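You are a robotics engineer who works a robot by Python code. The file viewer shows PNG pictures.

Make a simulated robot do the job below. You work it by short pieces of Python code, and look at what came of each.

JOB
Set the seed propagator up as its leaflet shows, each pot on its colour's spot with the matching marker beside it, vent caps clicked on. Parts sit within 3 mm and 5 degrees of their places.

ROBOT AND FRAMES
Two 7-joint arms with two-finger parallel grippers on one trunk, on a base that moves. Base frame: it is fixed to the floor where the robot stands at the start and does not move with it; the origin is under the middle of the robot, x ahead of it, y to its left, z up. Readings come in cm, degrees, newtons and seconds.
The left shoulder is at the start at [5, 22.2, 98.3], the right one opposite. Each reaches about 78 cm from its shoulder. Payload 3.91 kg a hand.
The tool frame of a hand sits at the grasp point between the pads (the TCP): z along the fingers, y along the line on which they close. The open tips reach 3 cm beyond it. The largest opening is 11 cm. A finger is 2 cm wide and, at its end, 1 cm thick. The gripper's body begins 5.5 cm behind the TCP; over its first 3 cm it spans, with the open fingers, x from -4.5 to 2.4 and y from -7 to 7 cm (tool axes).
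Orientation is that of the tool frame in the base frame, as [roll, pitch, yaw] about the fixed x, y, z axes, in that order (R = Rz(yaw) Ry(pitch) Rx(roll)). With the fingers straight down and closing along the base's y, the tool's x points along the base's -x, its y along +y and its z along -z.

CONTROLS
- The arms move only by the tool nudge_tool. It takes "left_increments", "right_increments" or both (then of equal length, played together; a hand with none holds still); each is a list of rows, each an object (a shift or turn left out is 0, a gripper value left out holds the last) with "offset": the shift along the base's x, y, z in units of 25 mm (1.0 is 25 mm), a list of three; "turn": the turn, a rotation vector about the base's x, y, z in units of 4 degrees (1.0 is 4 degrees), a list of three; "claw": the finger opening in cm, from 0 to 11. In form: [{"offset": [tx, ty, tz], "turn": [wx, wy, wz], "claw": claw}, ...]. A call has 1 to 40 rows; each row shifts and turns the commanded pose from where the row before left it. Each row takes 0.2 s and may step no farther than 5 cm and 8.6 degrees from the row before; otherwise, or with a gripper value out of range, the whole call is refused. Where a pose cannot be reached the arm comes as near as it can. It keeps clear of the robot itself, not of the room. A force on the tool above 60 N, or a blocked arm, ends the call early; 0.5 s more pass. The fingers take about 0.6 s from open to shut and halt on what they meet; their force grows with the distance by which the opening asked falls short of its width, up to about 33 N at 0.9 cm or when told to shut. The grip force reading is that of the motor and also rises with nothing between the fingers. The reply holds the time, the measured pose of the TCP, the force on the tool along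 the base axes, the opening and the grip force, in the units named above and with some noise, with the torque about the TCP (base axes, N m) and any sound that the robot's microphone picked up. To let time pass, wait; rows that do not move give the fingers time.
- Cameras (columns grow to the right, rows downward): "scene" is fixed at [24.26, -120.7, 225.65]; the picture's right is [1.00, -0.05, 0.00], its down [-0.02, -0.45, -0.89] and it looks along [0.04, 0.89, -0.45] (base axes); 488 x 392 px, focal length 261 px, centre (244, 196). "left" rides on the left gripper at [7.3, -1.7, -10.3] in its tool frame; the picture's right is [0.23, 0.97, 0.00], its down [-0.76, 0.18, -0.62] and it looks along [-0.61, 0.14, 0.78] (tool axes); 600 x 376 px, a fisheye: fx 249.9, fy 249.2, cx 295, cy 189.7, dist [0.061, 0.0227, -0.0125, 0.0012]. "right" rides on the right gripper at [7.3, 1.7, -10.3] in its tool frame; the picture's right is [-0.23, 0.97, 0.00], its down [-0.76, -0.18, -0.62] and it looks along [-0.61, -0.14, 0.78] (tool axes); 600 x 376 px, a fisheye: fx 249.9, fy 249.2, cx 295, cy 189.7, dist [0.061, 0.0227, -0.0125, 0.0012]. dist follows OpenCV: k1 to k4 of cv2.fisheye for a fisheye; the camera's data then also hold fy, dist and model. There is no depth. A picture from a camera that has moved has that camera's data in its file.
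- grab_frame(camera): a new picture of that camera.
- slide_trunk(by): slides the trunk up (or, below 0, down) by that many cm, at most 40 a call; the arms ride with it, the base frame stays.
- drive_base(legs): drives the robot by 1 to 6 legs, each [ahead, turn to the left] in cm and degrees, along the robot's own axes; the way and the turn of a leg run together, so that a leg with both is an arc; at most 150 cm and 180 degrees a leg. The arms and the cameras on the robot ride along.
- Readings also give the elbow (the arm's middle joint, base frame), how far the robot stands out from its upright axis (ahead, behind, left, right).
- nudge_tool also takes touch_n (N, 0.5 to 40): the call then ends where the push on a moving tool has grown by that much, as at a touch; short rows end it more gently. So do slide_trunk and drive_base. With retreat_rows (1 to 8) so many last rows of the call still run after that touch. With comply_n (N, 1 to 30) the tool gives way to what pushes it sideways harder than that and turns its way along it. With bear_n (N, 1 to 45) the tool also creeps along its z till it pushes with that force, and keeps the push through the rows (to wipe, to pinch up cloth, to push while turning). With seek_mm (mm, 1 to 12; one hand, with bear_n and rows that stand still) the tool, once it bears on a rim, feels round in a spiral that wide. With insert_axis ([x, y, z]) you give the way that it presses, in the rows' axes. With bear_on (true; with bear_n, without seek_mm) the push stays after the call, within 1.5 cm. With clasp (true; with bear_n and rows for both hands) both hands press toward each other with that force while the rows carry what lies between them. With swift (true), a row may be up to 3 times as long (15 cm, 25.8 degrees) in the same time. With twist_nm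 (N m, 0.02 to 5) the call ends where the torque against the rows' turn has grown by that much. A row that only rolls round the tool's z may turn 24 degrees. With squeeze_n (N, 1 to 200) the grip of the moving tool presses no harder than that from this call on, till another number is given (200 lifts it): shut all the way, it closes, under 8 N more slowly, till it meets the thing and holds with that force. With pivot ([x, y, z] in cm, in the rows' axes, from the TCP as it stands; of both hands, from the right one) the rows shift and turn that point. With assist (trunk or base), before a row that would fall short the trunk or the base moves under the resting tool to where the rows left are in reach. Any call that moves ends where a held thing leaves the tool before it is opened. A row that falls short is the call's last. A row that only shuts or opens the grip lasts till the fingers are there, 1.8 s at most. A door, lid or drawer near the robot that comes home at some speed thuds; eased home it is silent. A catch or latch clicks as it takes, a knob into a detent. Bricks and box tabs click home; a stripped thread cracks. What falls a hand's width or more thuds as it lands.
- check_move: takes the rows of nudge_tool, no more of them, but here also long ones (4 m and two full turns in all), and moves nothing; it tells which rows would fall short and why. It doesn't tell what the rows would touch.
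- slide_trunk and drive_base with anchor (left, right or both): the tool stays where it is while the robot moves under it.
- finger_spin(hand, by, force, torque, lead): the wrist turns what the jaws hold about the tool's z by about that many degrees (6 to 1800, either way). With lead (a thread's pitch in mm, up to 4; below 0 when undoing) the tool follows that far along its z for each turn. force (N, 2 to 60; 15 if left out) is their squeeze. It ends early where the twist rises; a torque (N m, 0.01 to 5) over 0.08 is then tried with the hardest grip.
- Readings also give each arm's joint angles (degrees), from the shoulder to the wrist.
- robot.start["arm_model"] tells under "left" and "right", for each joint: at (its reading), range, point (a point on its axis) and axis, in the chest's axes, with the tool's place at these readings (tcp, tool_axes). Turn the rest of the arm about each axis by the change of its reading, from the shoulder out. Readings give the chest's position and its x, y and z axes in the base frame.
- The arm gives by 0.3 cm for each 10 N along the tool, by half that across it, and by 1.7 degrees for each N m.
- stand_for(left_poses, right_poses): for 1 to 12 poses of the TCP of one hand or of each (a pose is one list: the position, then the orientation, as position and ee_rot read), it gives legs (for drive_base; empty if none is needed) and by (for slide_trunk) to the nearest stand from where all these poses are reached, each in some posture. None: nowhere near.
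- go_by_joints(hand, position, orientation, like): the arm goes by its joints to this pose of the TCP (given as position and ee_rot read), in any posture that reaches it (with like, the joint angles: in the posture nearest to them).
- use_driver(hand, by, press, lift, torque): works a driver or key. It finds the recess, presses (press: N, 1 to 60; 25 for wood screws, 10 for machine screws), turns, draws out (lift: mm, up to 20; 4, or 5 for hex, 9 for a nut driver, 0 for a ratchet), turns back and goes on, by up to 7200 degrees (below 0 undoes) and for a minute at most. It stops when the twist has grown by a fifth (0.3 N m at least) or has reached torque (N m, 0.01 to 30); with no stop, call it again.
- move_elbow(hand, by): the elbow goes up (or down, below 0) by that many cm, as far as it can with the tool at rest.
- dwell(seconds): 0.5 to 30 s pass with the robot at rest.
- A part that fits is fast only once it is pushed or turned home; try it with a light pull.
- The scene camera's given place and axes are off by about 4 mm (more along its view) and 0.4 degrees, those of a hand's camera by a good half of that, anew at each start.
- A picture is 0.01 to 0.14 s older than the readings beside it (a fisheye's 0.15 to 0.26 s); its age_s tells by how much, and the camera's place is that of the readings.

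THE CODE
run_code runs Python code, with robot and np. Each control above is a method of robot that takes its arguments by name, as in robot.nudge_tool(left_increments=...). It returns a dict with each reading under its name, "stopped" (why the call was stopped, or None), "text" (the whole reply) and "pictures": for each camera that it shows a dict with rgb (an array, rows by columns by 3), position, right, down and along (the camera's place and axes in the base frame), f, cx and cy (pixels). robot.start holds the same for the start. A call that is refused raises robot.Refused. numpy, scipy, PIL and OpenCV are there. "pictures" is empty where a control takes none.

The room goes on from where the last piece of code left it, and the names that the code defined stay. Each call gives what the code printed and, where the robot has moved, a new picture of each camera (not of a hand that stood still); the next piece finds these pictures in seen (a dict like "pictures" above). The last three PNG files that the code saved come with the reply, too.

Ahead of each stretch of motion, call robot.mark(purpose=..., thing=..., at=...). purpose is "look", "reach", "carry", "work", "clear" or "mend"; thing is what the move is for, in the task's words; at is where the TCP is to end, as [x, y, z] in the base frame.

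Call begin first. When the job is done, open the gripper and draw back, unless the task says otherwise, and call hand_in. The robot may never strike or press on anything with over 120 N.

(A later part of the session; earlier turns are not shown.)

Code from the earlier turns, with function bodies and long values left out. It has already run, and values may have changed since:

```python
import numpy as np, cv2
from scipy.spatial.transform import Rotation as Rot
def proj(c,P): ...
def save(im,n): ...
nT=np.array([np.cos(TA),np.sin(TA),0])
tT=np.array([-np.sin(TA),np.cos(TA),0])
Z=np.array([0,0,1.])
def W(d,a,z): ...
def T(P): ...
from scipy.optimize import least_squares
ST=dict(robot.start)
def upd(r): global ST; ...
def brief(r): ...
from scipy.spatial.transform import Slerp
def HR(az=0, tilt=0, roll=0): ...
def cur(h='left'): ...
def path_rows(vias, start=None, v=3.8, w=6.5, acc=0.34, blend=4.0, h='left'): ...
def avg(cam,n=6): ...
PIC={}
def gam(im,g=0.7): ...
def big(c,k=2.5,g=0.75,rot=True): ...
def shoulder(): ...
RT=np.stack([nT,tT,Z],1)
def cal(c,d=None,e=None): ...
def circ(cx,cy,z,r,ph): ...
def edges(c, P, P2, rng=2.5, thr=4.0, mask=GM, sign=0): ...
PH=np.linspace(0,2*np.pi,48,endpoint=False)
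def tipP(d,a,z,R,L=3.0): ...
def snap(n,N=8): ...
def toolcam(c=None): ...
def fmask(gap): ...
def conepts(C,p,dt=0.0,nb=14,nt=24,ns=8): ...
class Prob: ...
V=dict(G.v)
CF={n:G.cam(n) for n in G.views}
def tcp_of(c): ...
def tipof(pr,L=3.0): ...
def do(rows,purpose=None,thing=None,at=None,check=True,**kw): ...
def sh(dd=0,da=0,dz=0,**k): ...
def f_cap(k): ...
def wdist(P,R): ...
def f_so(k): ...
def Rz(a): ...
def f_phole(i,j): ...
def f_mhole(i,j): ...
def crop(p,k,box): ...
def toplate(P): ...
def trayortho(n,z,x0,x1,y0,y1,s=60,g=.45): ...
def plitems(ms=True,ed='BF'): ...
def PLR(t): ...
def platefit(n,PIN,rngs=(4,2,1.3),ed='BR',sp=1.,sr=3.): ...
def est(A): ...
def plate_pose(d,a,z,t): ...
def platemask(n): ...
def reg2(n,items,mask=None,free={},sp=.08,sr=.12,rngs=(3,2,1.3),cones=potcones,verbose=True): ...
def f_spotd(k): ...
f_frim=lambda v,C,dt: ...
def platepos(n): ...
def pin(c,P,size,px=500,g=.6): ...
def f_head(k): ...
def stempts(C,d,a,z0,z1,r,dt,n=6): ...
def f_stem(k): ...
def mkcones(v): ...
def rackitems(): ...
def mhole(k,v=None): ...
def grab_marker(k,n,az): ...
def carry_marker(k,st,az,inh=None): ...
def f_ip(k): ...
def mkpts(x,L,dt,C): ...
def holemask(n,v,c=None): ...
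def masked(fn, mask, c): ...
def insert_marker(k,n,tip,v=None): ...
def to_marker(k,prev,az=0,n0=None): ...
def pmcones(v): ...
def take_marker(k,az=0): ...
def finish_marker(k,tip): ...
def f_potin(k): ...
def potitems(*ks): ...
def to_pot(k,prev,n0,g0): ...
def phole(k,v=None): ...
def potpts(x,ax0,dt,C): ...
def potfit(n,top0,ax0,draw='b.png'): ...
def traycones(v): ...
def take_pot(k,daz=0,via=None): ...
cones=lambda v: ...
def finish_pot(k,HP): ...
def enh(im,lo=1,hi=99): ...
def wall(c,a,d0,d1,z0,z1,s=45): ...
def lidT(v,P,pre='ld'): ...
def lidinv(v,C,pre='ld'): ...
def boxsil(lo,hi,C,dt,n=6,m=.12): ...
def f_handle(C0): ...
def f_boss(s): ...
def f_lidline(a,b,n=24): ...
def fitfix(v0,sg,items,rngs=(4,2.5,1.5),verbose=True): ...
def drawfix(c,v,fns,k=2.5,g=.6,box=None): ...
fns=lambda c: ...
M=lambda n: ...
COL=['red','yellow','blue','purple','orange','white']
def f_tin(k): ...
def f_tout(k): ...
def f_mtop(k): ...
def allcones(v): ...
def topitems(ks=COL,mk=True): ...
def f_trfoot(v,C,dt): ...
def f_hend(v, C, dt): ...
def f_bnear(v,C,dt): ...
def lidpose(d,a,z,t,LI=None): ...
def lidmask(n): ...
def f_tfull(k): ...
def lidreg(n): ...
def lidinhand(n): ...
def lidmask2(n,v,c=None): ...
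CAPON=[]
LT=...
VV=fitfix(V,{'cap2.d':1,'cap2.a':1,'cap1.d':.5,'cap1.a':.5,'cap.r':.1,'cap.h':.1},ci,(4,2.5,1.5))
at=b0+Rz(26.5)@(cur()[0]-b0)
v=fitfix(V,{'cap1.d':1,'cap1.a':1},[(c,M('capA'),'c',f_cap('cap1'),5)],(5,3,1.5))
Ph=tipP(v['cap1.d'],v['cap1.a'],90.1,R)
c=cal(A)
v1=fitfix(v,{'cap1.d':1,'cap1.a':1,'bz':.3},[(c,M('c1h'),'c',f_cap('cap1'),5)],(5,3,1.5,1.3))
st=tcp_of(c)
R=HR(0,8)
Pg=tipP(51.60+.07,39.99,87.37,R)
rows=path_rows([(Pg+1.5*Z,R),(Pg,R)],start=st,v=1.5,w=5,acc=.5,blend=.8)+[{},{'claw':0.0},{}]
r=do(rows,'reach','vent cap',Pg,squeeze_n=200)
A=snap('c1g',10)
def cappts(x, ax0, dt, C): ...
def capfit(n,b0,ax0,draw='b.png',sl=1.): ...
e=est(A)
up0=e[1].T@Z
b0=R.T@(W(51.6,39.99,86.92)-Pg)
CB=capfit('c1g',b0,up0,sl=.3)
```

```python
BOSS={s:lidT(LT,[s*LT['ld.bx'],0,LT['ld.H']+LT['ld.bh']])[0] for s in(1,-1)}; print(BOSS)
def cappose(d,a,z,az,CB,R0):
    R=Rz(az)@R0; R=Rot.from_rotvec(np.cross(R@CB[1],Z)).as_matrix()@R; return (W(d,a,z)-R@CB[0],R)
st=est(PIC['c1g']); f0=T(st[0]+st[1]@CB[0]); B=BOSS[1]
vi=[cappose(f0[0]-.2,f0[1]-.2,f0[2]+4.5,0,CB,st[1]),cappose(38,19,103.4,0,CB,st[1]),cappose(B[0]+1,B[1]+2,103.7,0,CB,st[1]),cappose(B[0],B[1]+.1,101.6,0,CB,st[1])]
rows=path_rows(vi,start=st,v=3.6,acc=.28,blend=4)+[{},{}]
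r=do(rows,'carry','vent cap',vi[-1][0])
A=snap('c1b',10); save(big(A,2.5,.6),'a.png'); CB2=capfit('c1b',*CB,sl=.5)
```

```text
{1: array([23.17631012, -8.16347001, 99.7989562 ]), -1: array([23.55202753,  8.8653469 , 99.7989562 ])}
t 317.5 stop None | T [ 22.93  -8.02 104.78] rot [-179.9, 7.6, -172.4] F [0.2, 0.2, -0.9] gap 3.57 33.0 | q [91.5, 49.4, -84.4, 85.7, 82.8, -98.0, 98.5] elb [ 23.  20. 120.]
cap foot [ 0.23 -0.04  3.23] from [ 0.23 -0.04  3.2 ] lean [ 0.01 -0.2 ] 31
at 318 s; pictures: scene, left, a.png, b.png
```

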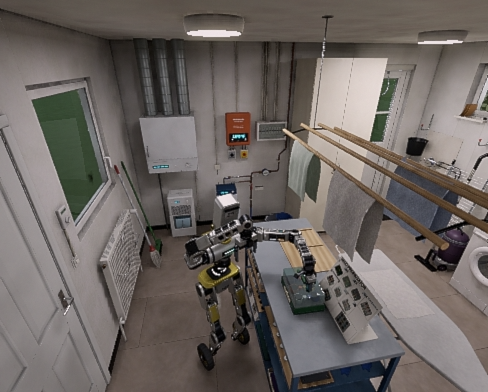

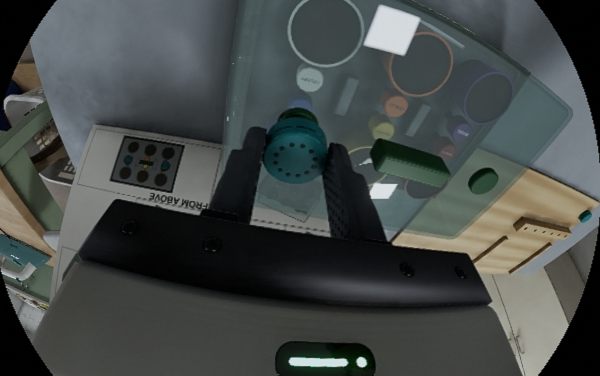

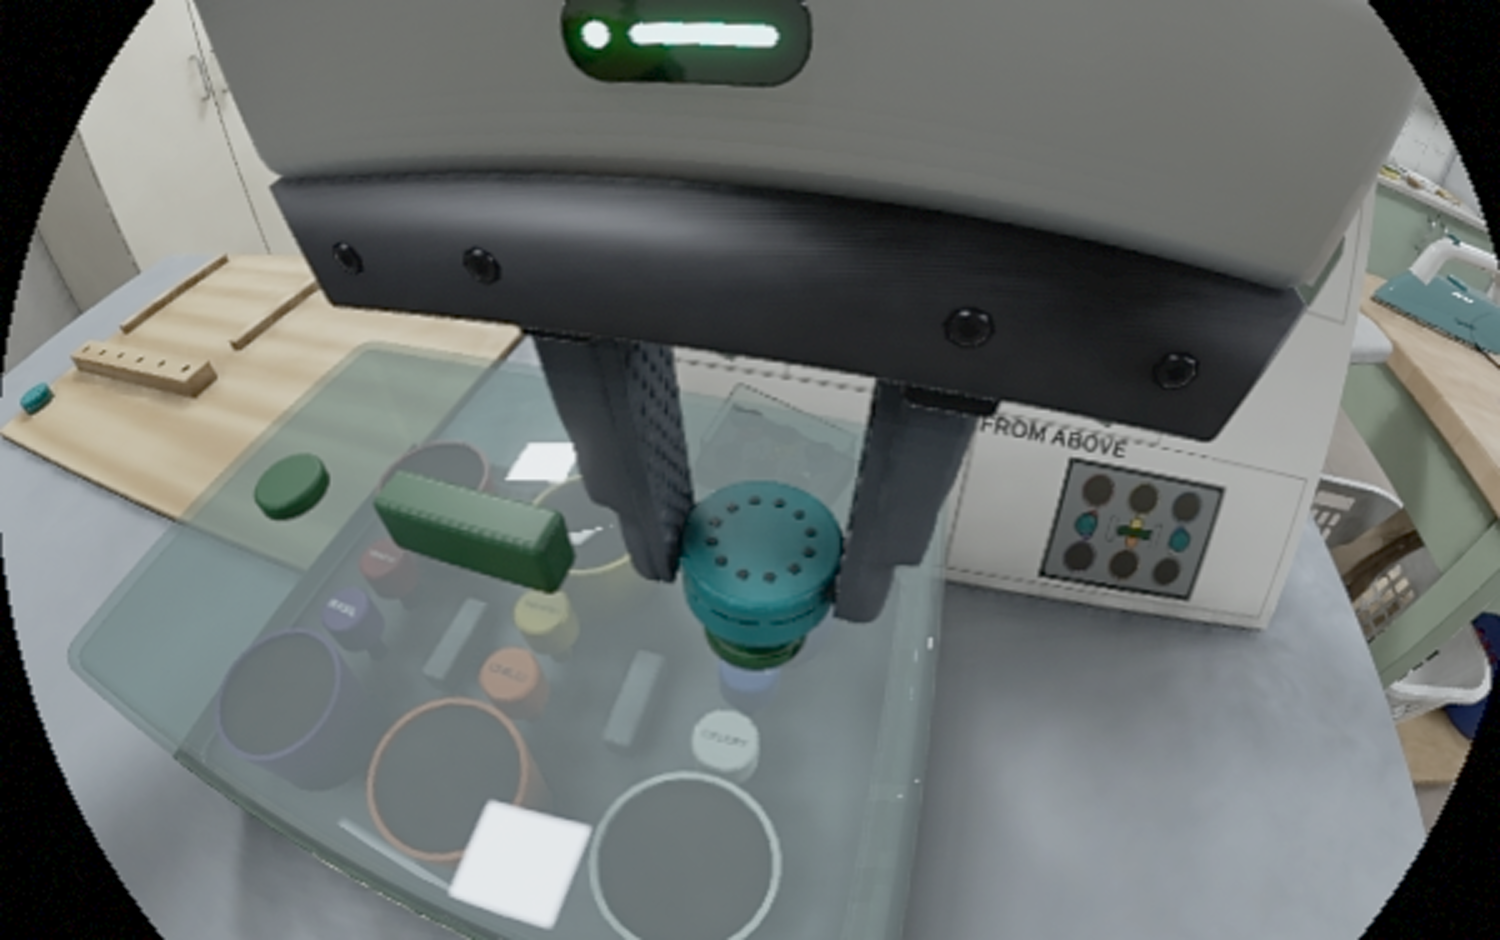

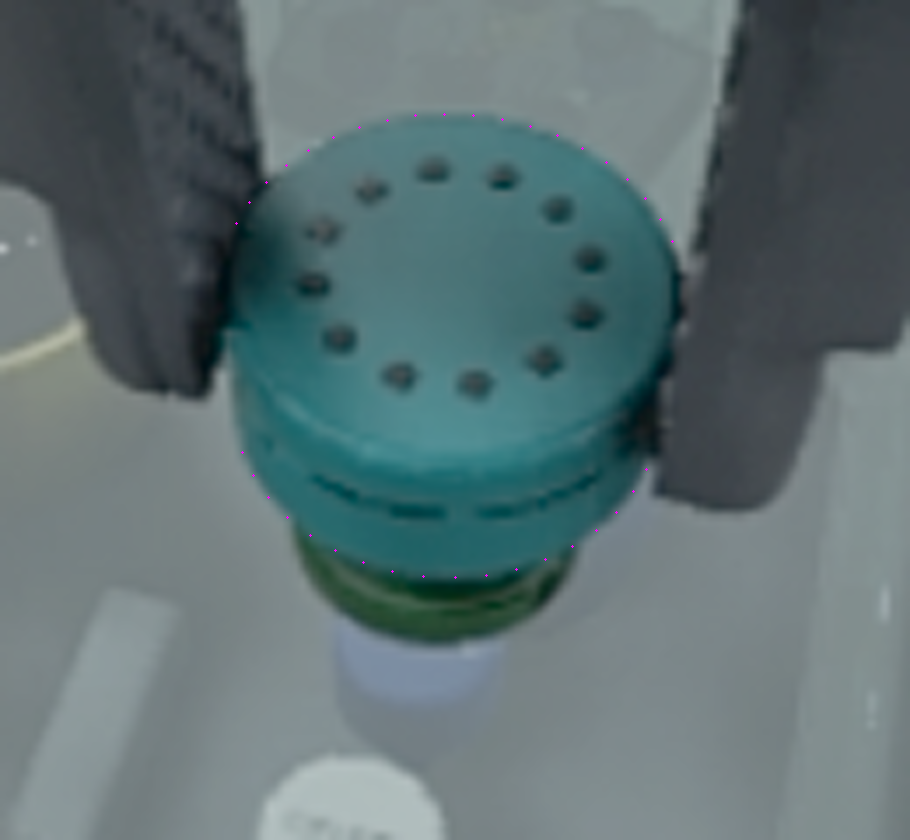

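```python
def capmask(n,CB):
    m=fmask(PIC[n]['gap']+.2); tc=cal(toolcam()); b,up=CB; e1=np.cross([0,1,0],up); e1/=np.linalg.norm(e1); e2=np.cross(up,e1)
    B=np.array([b+up*z+1.95*(np.cos(t)*e1+np.sin(t)*e2) for t in PH for z in(-.05,1.55)]); cv2.fillConvexPoly(m,cv2.convexHull(np.round(proj(tc,B)).astype(np.int32)),0); return m
def f_bfoot(s):
    def f(v,C,dt):
        p=lidT(v,[s*v['ld.bx'],0,v['ld.H']])[0]; Ct=T(C); pc=np.arctan2(Ct[1]-p[1],Ct[0]-p[0]); return circ(*p,v['ld.br'],pc+np.linspace(-1.35,1.35,26)+dt)
    return f
def f_capon(s):
    def f(v,C,dt):
        p=lidT(v,[s*v['ld.bx']+v.get('co%d.x'%s,0),v.get('co%d.y'%s,0),v['ld.H']+v.get('co%d.z'%s,0)])[0]; return conepts(C,(p[0],p[1],p[2],V['cap.r'],p[2]+V['cap.h'],V['cap.r']+1e-4),dt,14,16,1)
    return f
def bossfit(n,s,CB,v0=None):
    c=cal(PIC[n]); m=capmask(n,CB); v0=v0 or LT
    it=[(c,m,'h',f_handle(lidinv(v0,c['position'])),5),(c,m,'this',f_bfoot(s),4),(c,m,'other',f_capon(-s) if -s in CAPON else f_boss(-s),5)]
    v=fitfix(v0,{'ld.d':.4,'ld.a':.4,'ld.t':.4,'ld.z':.15},it,(5,3,2,1.3))
    save(drawfix(c,v,[i[3] for i in it],k=5,box=(240,70,520,220)),'a.png')
    st=tcp_of(c); f=T(st[0]+st[1]@CB[0]); B=lidT(v,[s*v['ld.bx'],0,v['ld.H']])[0]
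    print('cap foot',np.round(f,2),'boss foot',np.round(B,2),'diff',np.round(f-B,2),'up',np.round((st[1]@CB[1])@RT,3)); return v,f,B,st
v2,f,B,st=bossfit('c1b',1,CB2)
```

```text
h 18 0.87; this 23 0.08; other 28 0.08
ld.d=23.41(0.01), ld.a=0.47(0.01), ld.t=-91.27(0.05), ld.z=90.39(0.02)
cap foot [ 23.14  -8.1  101.53] boss foot [23.22 -8.04 99.27] diff [-0.09 -0.06  2.25] up [-0.005  0.004  1.   ]
at 318 s; pictures: a.png
```

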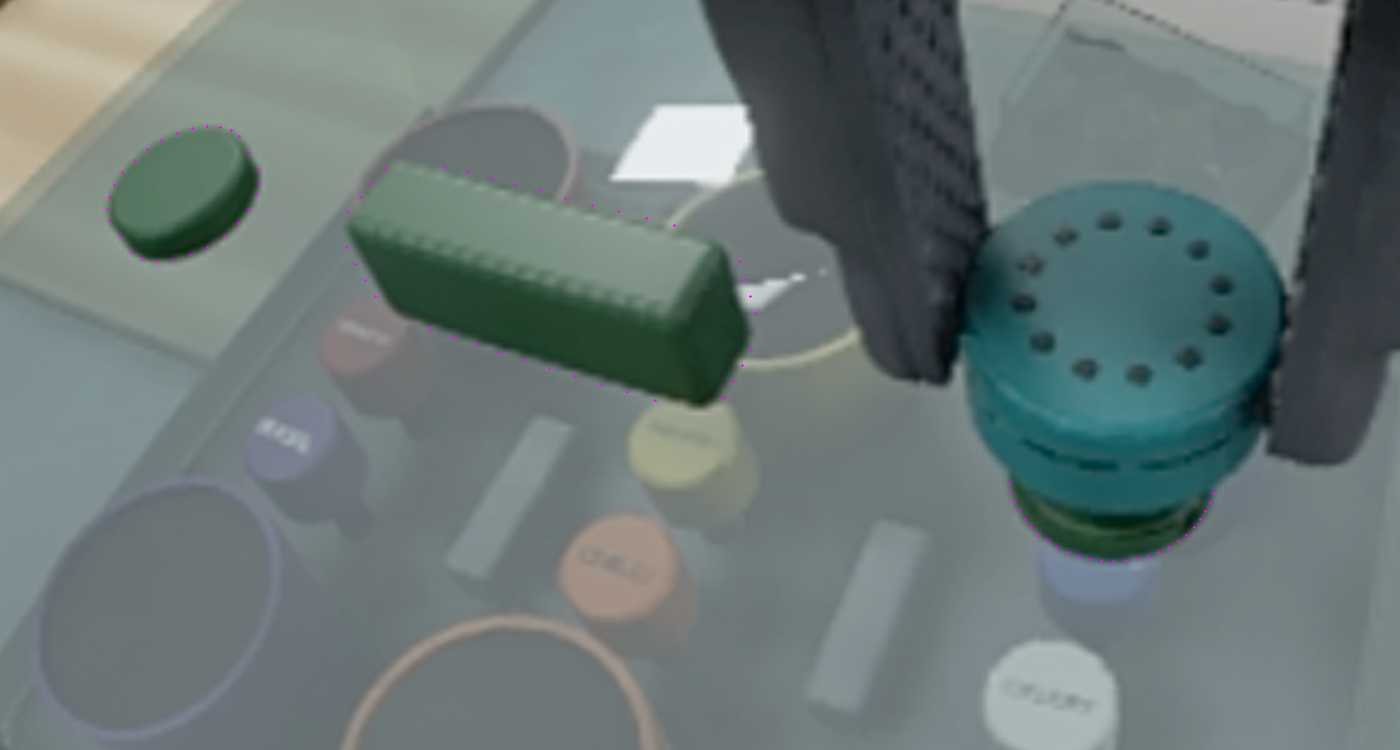

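```python
z0=T(cur()[0])[2]; zf0=f[2]-B[2]
rows=[sh(.05,.05,-.3),sh(dz=-.45),sh(dz=-.4)]+[sh(dz=-.2)]*7
r=do(rows,'carry','vent cap',cur()[0]-2.2*Z,touch_n=4); print('foot over lid top',round(zf0-(z0-T(cur()[0])[2]),2),r['left_ft_torque']); print(r['text'][-400:])
A=snap('c1c',10); CB3=capfit('c1c',*CB2,sl=.7); v3,f,B,st=bossfit('c1c',1,CB3,v2)
```

```text
t 319.8 stop stopped in row 9 (left hand): the force on the tool changed by as much as was asked; the commanded pose now lies on the row's line, as far along as the tool got | T [ 23.12  -8.   103.17] rot [-179.9, 7.6, -172.4] F [-0.1, 0.1, -0.5] gap 3.57 32.9 | q [89.5, 49.8, -84.6, 86.3, 81.8, -96.2, 98.7] elb [ 23.  21. 120.]
["stopped in row 9 (left hand): the force on the tool changed by as much as was asked; the commanded pose now lies on the row's line, as far along as the tool got"]
foot over lid top 0.64 [0.04, -0.02, -0.01]
wn, up): [-43.6, 4.6]
robot x, y, heading: [14.8, 19.99, -55.4]
stands out: [56.9, 29.3, 50.1, 34.8]
chest position: [14.66, 19.98, 119.43]
chest axes: [[0.5674, -0.8234, -0.0001], [0.8234, 0.5674, 0.0], [0.0001, 0.0, 1.0]]
stops so far: 1
stopped in row 9 (left hand): the force on the tool changed by as much as was asked; the commanded pose now lies on the row's line, as far along as the tool got
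cap foot [ 0.22 -0.05  3.23] from [ 0.23 -0.04  3.23] lean [ 0.02 -0.15] 33
h 24 0.23; other 28 0.15
ld.d=23.51(0.02), ld.a=0.68(0.03), ld.t=-90.75(0.11), ld.z=90.26(0.03)
cap foot [23.14 -7.94 99.79] boss foot [23.4  -7.84 99.15] diff [-0.26 -0.1   0.64] up [-0.006  0.004  1.   ]
at 320 s; pictures: scene, left, b.png, a.png
```

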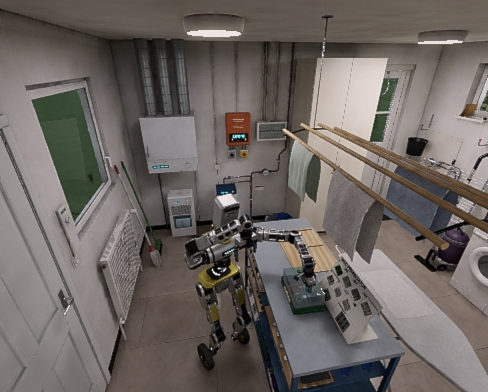

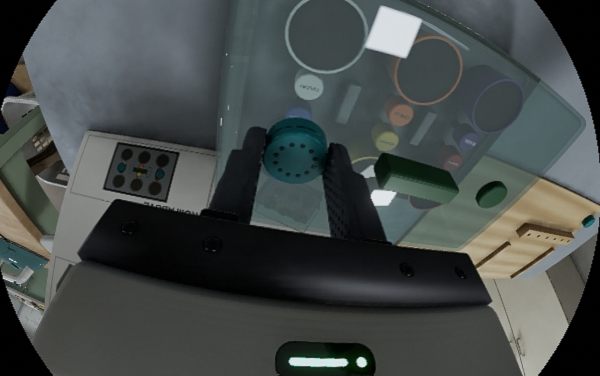

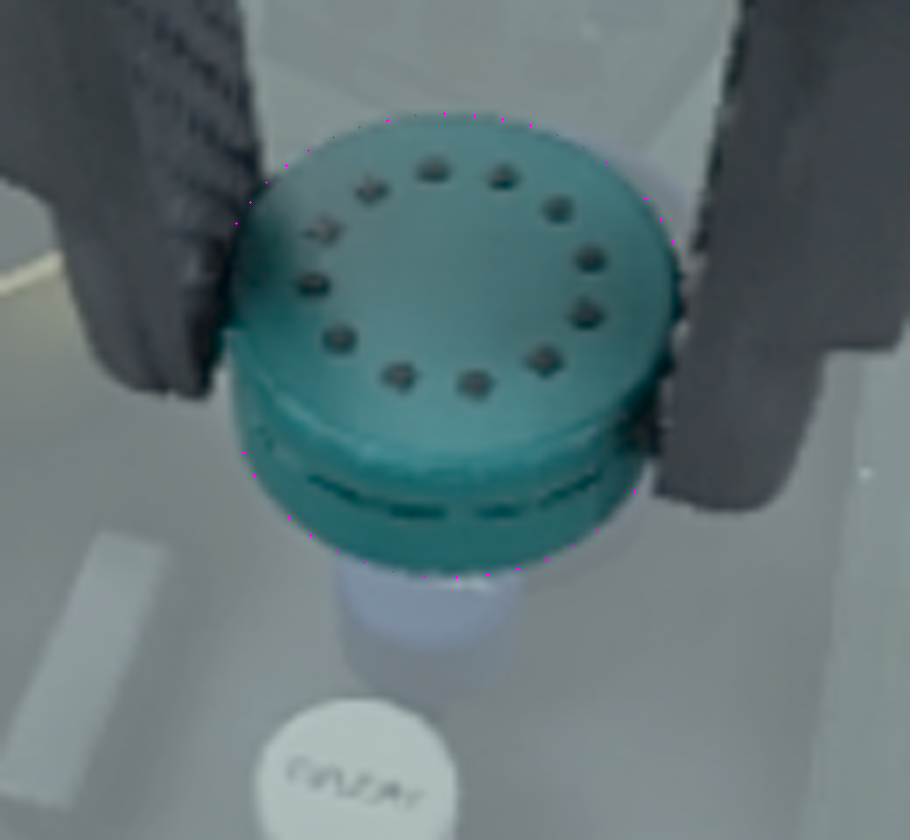

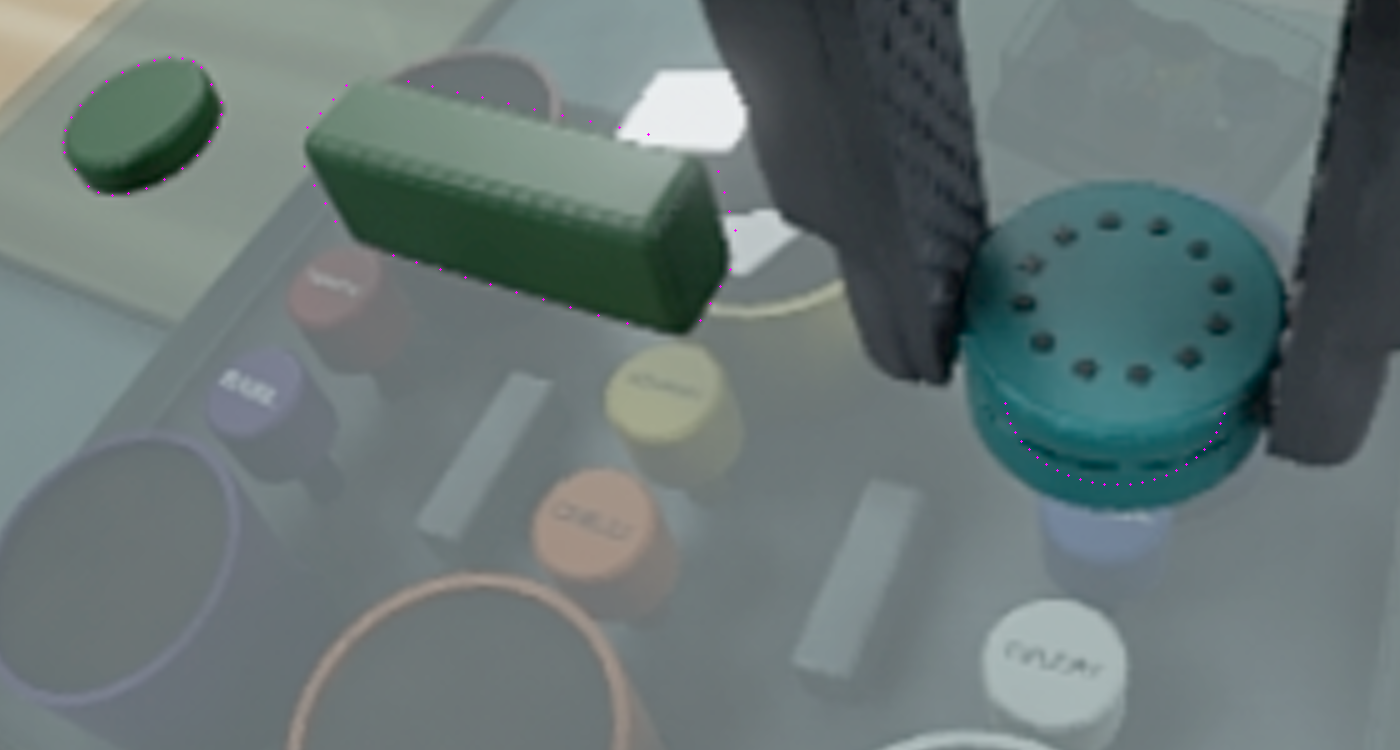

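```python
for k,x in LT.items(): V[k]=x
def capreg(n,s,CB,free={}):
    c=cal(PIC[n]); m=lidmask2(n,LT)&capmask(n,CB)
    items=[(a,b,dict(thr=2.)) for a,b in topitems() if not(a[1:] in COL)]
    p=Prob(); p.view(n,sp=.25,sr=.08); p.cones=allcones; p.views[n]=(None,m)
    for k,x in V.items():
        if k.split('.')[0] not in PIC and not k.startswith('cal'): p.par(k,x,0)
    for k,(x,sg) in free.items(): p.par(k,V[k] if x is None else x,sg)
    for it in items: p.add(n,it[0],it[1],**it[2])
    p.add(n,'!other',f_capon(-s) if -s in CAPON else f_boss(-s),thr=5); p.solve((3,2,1.3,1.2),verbose=True); CF[n]=p.cam(n)
    st=tcp_of(CF[n]); f=T(st[0]+st[1]@CB[0]); print('view adj',np.round([p.v[f'{n}.{i}'] for i in range(6)],2),'cap foot',np.round(f,2)); return p,f
p,f1=capreg('c1b',1,CB2); p,f2=capreg('c1c',1,CB2); print('moved',np.round(f2-f1,2),'offset now',np.round(f2-f1+np.array([-.09,-.06,2.25]),2)); save(p.draw('c1c'),'a.png')
```

```text
c1b/tred:in 9 0.51; c1b/tmred 12 0.24; c1b/tmyellow 13 0.15; c1b/tpurple:in 24 0.56; c1b/tmpurple 15 0.47; c1b/torange:in 21 0.13; c1b/tmorange 18 0.20; c1b/twhite:in 19 0.41; c1b/tmwhite 20 0.21; c1b/!other 28 0.18
view adj [ 0.01 -0.09 -0.11  0.03  0.03  0.1 ] cap foot [ 23.12  -8.17 101.42]
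c1c/tred:in 7 0.40; c1c/tmred 15 0.19; c1c/tmyellow 13 0.17; c1c/tmblue 9 0.30; c1c/tpurple:in 24 0.51; c1c/tmpurple 16 0.61; c1c/torange:in 22 0.20; c1c/tmorange 18 0.15; c1c/twhite:in 19 0.39; c1c/tmwhite 18 0.16; c1c/!other 28 0.18
view adj [ 0.06 -0.15 -0.08  0.03  0.    0.09] cap foot [23.17 -8.07 99.71]
moved [ 0.04  0.1  -1.71] offset now [-0.05  0.04  0.54]
at 320 s; pictures: a.png
```

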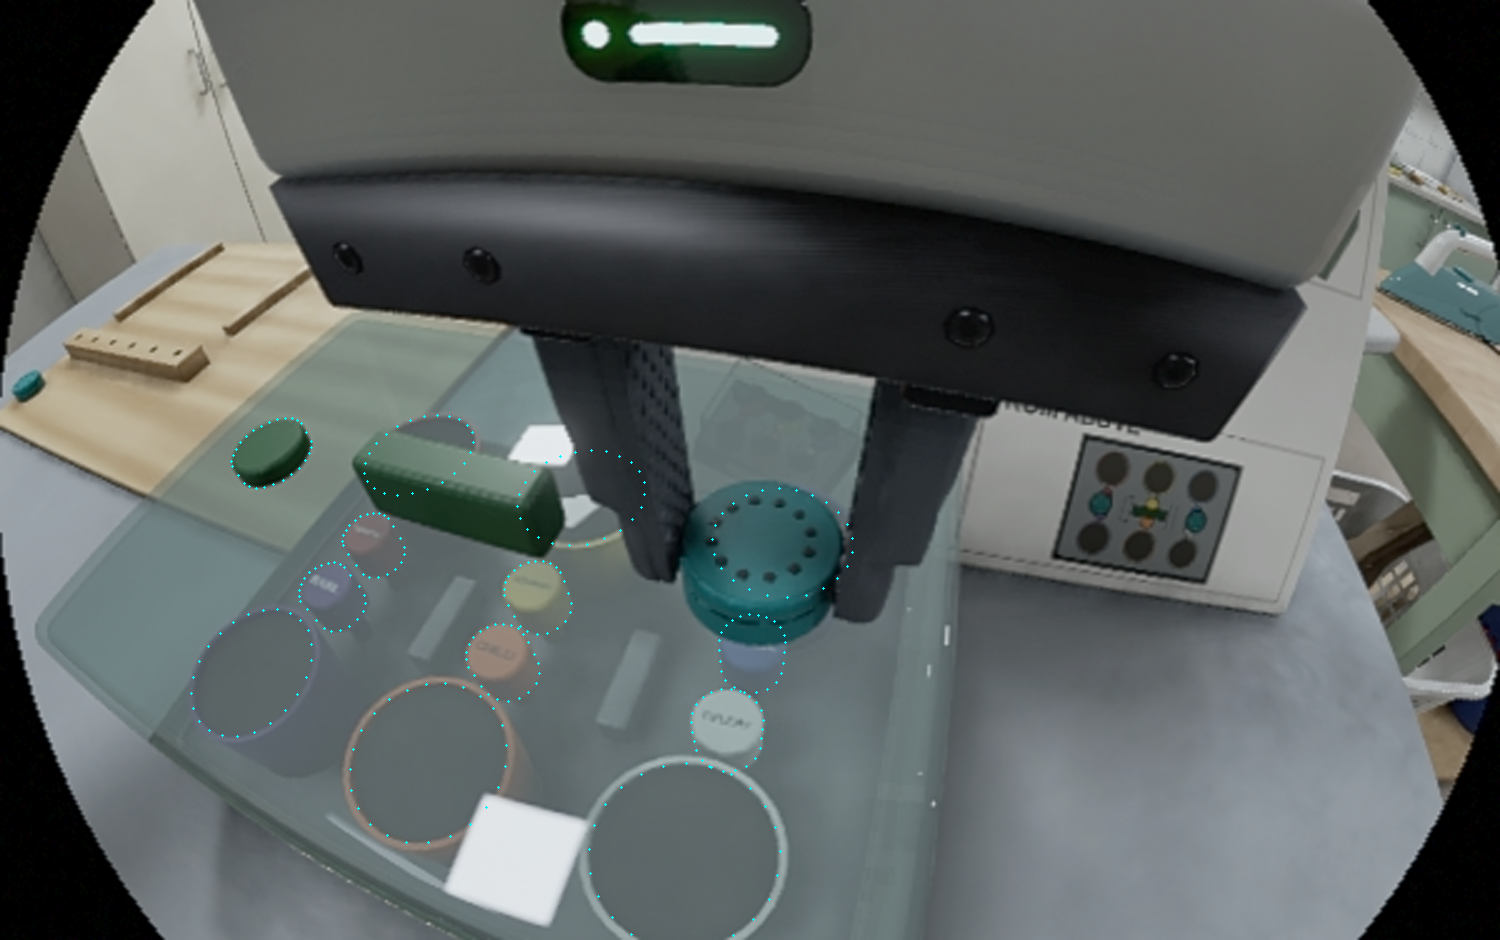

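```python
z0=T(cur()[0])[2]
r=do([sh(.02,-.03,-.15)]+[sh(dz=-.12)]*8,'work','vent cap',cur()[0]-.45*Z,touch_n=20); print('down',round(z0-T(cur()[0])[2],2),r['left_ft_torque']); print({k:v for k,v in r.items() if 'sound' in k or 'hear' in k})
A=snap('c1d',10); CB3=capfit('c1d',*CB2,sl=1.5); p,f3=capreg('c1d',1,CB3); print('offset now',np.round(f3-f1+np.array([-.09,-.06,2.25]),2))
```

```text
t 321.9 stop None | T [ 23.05  -8.05 102.65] rot [-179.8, 7.7, -172.4] F [-0.1, 2.3, 10.5] gap 3.57 32.7 | q [88.8, 49.7, -84.6, 86.2, 81.2, -95.5, 98.8] elb [ 23.  21. 119.]
['heard: snap']
down 0.52 [0.12, 0.0, 0.02]
{'heard': 'snap'}
cap foot [ 0.21 -0.04  3.25] from [ 0.23 -0.04  3.23] lean [ 0.   -0.92] 33
c1d/tmred 16 0.25; c1d/tmyellow 15 0.41; c1d/tmblue 8 0.20; c1d/tpurple:in 24 0.39; c1d/tmpurple 17 0.50; c1d/torange:in 22 0.25; c1d/tmorange 18 0.21; c1d/twhite:in 19 0.32; c1d/tmwhite 18 0.17; c1d/!other 28 0.20
view adj [ 0.09 -0.15 -0.07  0.04  0.    0.1 ] cap foot [23.24 -8.18 99.23]
offset now [ 0.02 -0.06  0.06]
at 322 s; pictures: scene, left, b.png
```

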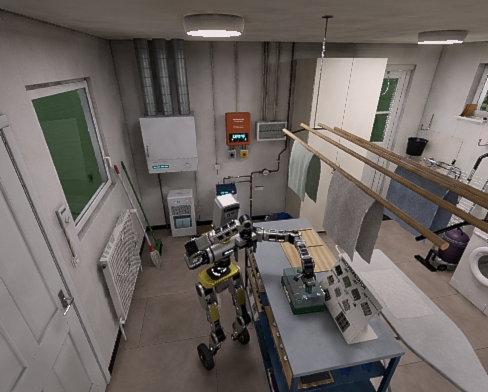

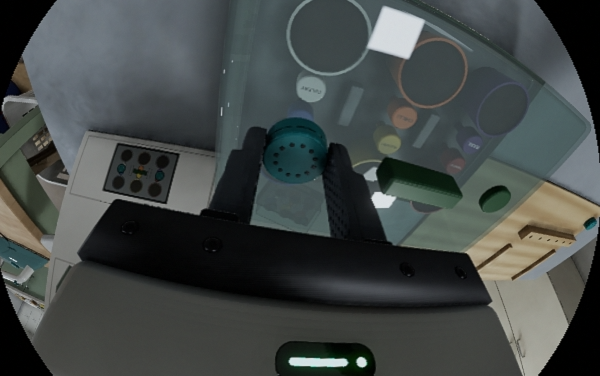

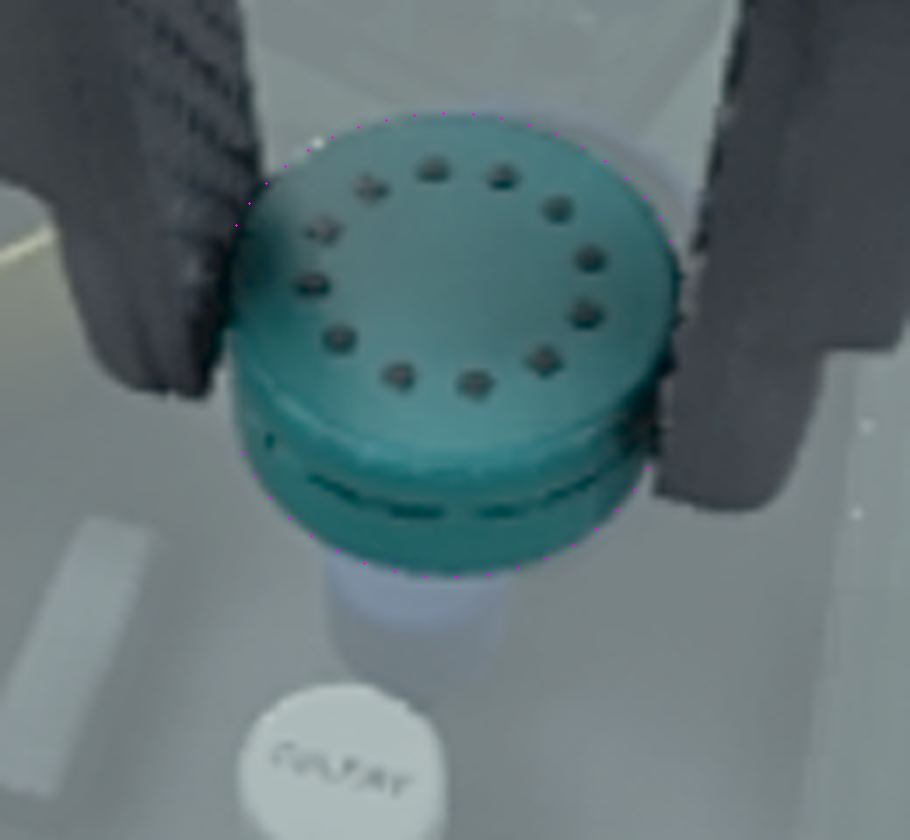

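```python
z1=T(cur()[0])[2]
r=do([sh(dz=.3),sh(dz=.3),sh(dz=.2),{},{},{},{}],'work','vent cap',cur()[0]+.2*Z); print('up',round(T(cur()[0])[2]-z1,2),r.get('left_mean force'),r['left_ft_torque'])
A=snap('c1e',10); p,f4=capreg('c1e',1,CB3); print('cap rose',np.round(f4-f3,2))
def boxdiff(n0,n1,box):
    a,b=[PIC[n]['rgb'][box[1]:box[3],box[0]:box[2]].astype(np.float32) for n in(n0,n1)]; g=lambda x:x[...,1]-.5*(x[...,0]+x[...,2])+.3*x.mean(-1)
    return np.round(cv2.phaseCorrelate(g(a),g(b))[0],2)
print('handle shift px',boxdiff('c1d','c1e',(368,150,470,212)),'for 0.48 cm:',boxdiff('c1d','c1c',(368,150,470,212)))
```

```text
t 323.3 stop None | T [ 23.04  -8.05 102.78] rot [-179.7, 7.7, -172.3] F [-0.2, 0.0, -2.1] gap 3.57 33.0 | q [88.9, 49.8, -84.4, 86.4, 81.3, -95.6, 98.8] elb [ 23.  21. 119.]
up 0.13 [-0.42, 0.02, -2.43] [-0.09, -0.02, 0.06]
c1e/tred:in 6 0.12; c1e/tmred 13 0.19; c1e/tmyellow 15 0.48; c1e/tmblue 8 0.28; c1e/tpurple:in 23 0.29; c1e/tmpurple 18 0.47; c1e/torange:in 23 0.18; c1e/tmorange 18 0.24; c1e/twhite:in 18 0.33; c1e/tmwhite 18 0.12; c1e/!other 28 0.49
view adj [-0.01 -0.17 -0.13  0.05 -0.04  0.1 ] cap foot [23.23 -8.17 99.32]
cap rose [-0.01  0.01  0.09]
handle shift px [-0.33 -0.02] for 0.48 cm: [-0.78 -1.2 ]
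at 323 s; pictures: scene
```

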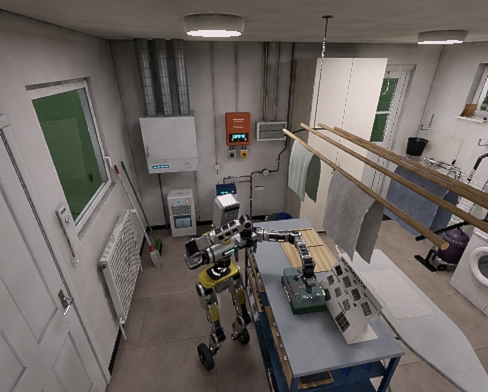

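```python
CAPON.append(1)
do([sh(dz=-.2),{},{'claw':4.8}],'clear','vent cap',cur()[0]-.15*Z)
st=cur(); tp=tipof(st); R=HR(8,0); Ph=tipP(V['cap2.d']-.1,V['cap2.a']+.05,90.2,R); sl=Slerp([0,1],Rot.from_matrix([st[1],R]))
rows=path_rows([(tipP(tp[0],tp[1],104,st[1]),st[1],5.0),(tipP(26.5,24,103.5,sl(.4).as_matrix()),sl(.4).as_matrix()),(Ph+3.5*Z-3*tT-.5*nT,R),(Ph,R)],start=st,blend=3,v=4.0,acc=.3)+[{},{}]
r=do(rows,'reach','vent cap',Ph)
A=snap('c2h',10); c=cal(A); v1=fitfix(V,{'cap2.d':1,'cap2.a':1,'bz':.3},[(c,M('c2h'),'c',f_cap('cap2'),5)],(6,3,1.5,1.3))
save(drawfix(c,v1,[f_cap('cap2')]),'a.png'); print(np.round(tipof(tcp_of(c)),2),np.round(tipof(cur()),2))
RC=avg('right',8); save(cv2.resize(gam(RC['rgb'][0:160,390:560],.6),None,fx=6,fy=6,interpolation=cv2.INTER_CUBIC),'b.png')
```

```text
t 324.2 stop None | T [ 23.07  -8.06 102.7 ] rot [-179.9, 7.6, -172.4] F [-0.8, 0.9, -0.2] gap 4.76 0.1 | q [88.8, 49.7, -84.4, 86.1, 81.3, -95.7, 98.7] elb [ 23.  20. 119.]
t 329.7 stop None | T [31.12 71.59 93.14] rot [-180.0, 0.0, -164.8] F [0.0, 0.3, 0.9] gap 4.94 0.1 | q [103.0, 133.2, -98.0, 40.9, 83.0, -84.3, -20.7] elb [  7.  56. 115.]
c 30 0.13
cap2.d=31.10(0.02), cap2.a=71.62(0.01), bz=86.84(0.05)
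[30.98 71.56 89.92] [31.12 71.59 90.14]
at 330 s; pictures: scene, left, a.png, b.png
```

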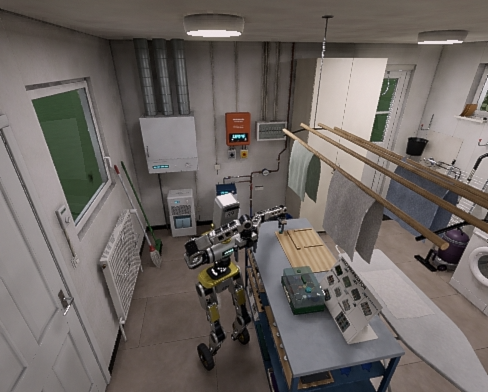

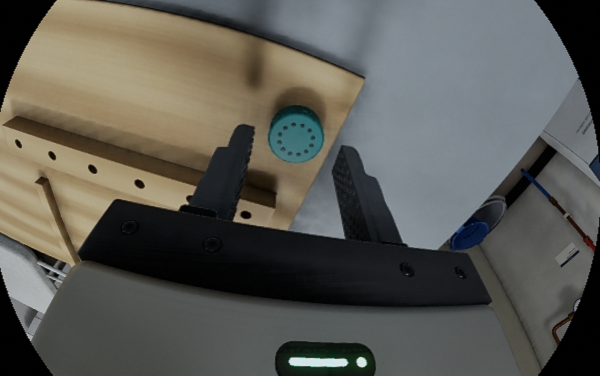

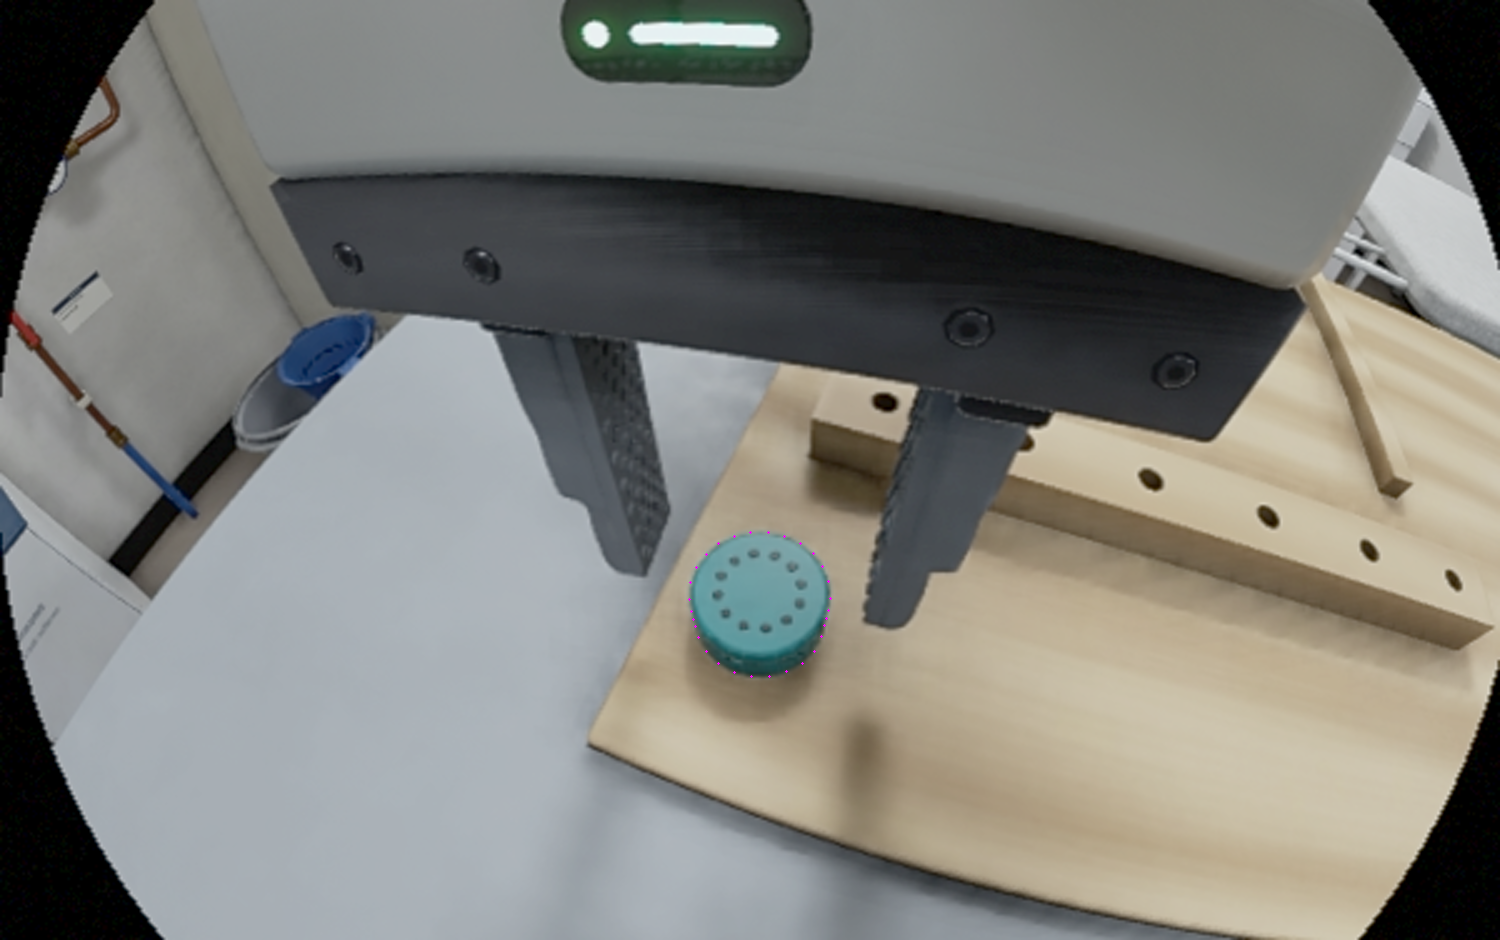

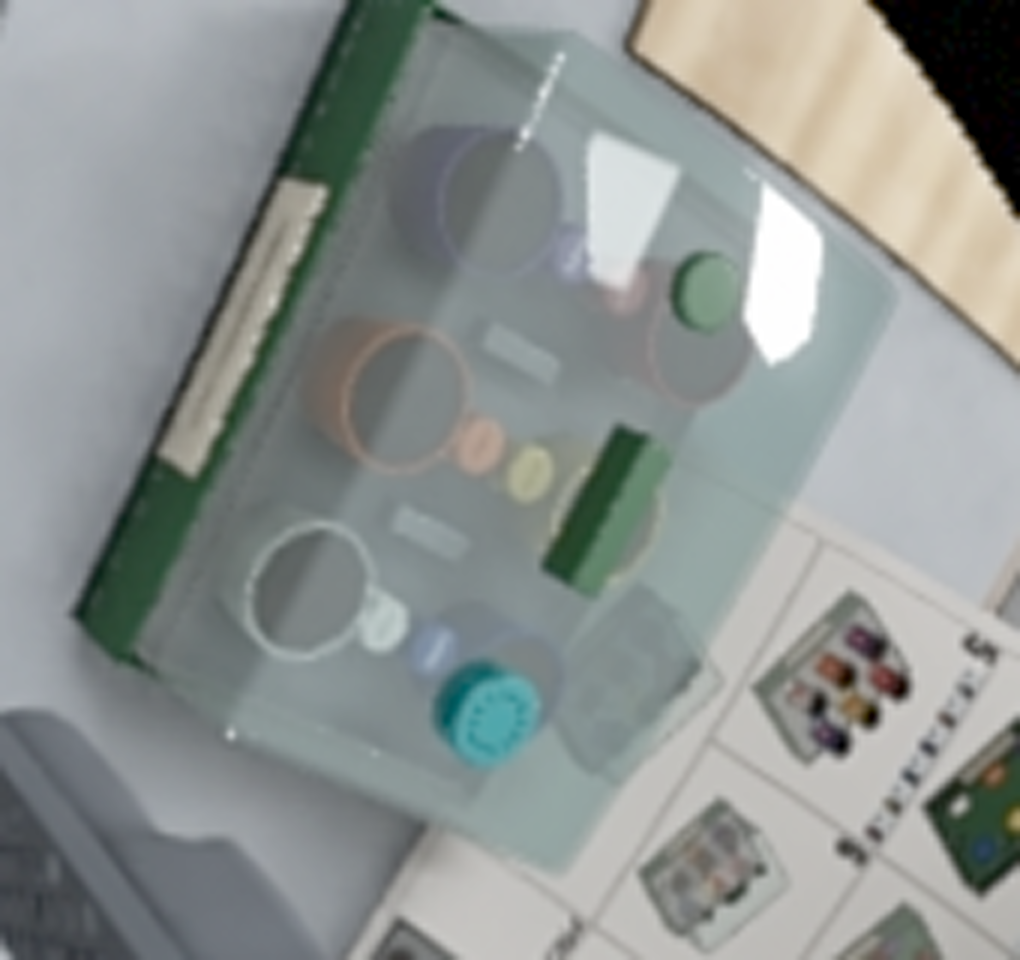

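```python
st=tcp_of(c); R=HR(8,0); Pg=tipP(v1['cap2.d'],v1['cap2.a'],v1['bz']+.33,R)
rows=path_rows([(Pg+1.5*Z,R),(Pg,R)],start=st,v=1.5,w=5,acc=.5,blend=.8)+[{},{'claw':0.0},{}]
r=do(rows,'reach','vent cap',Pg)
assert 3.4<ST['left_finger_gap']<3.75
A=snap('c2g',10); st=est(A); CB=capfit('c2g',np.array([0,0,3.3]),st[1].T@Z,sl=.3,draw='c.png')
f0=T(st[0]+st[1]@CB[0]); B=BOSS[-1]
vi=[cappose(f0[0]-.3,f0[1]-.4,f0[2]+5,0,CB,st[1]),cappose(26.5,27,103,-6,CB,st[1]),cappose(B[0]+.2,B[1]+1.5,103.6,-8,CB,st[1]),cappose(B[0]+.03,B[1]+.1,101.7,-8,CB,st[1])]
rows=path_rows(vi,start=st,v=3.8,acc=.28,blend=4)+[{},{}]
r=do(rows,'carry','vent cap',vi[-1][0])
A=snap('c2b',10); save(big(A,2.5,.6),'a.png'); CB2=capfit('c2b',*CB,sl=.5)
```

```text
t 331.7 stop None | T [31.22 71.56 90.37] rot [179.9, 0.1, -164.3] F [-0.2, -0.1, -0.7] gap 3.59 32.9 | q [107.4, 132.2, -101.6, 37.6, 81.6, -81.7, -21.7] elb [  8.  56. 114.]
cap foot [-0.02 -0.06  3.35] from [0.  0.  3.3] lean [ 0.02 -0.04] 33
t 336.6 stop None | T [ 23.66   9.22 105.15] rot [179.8, -0.2, -172.6] F [-0.7, 0.4, 0.0] gap 3.59 33.2 | q [83.3, 82.3, -72.8, 112.6, 93.5, -100.3, 93.3] elb [ 23.  37. 119.]
cap foot [-0.05 -0.05  3.43] from [-0.02 -0.06  3.35] lean [ 0.   -0.02] 32
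at 337 s; pictures: scene, left, c.png, a.png, b.png
```

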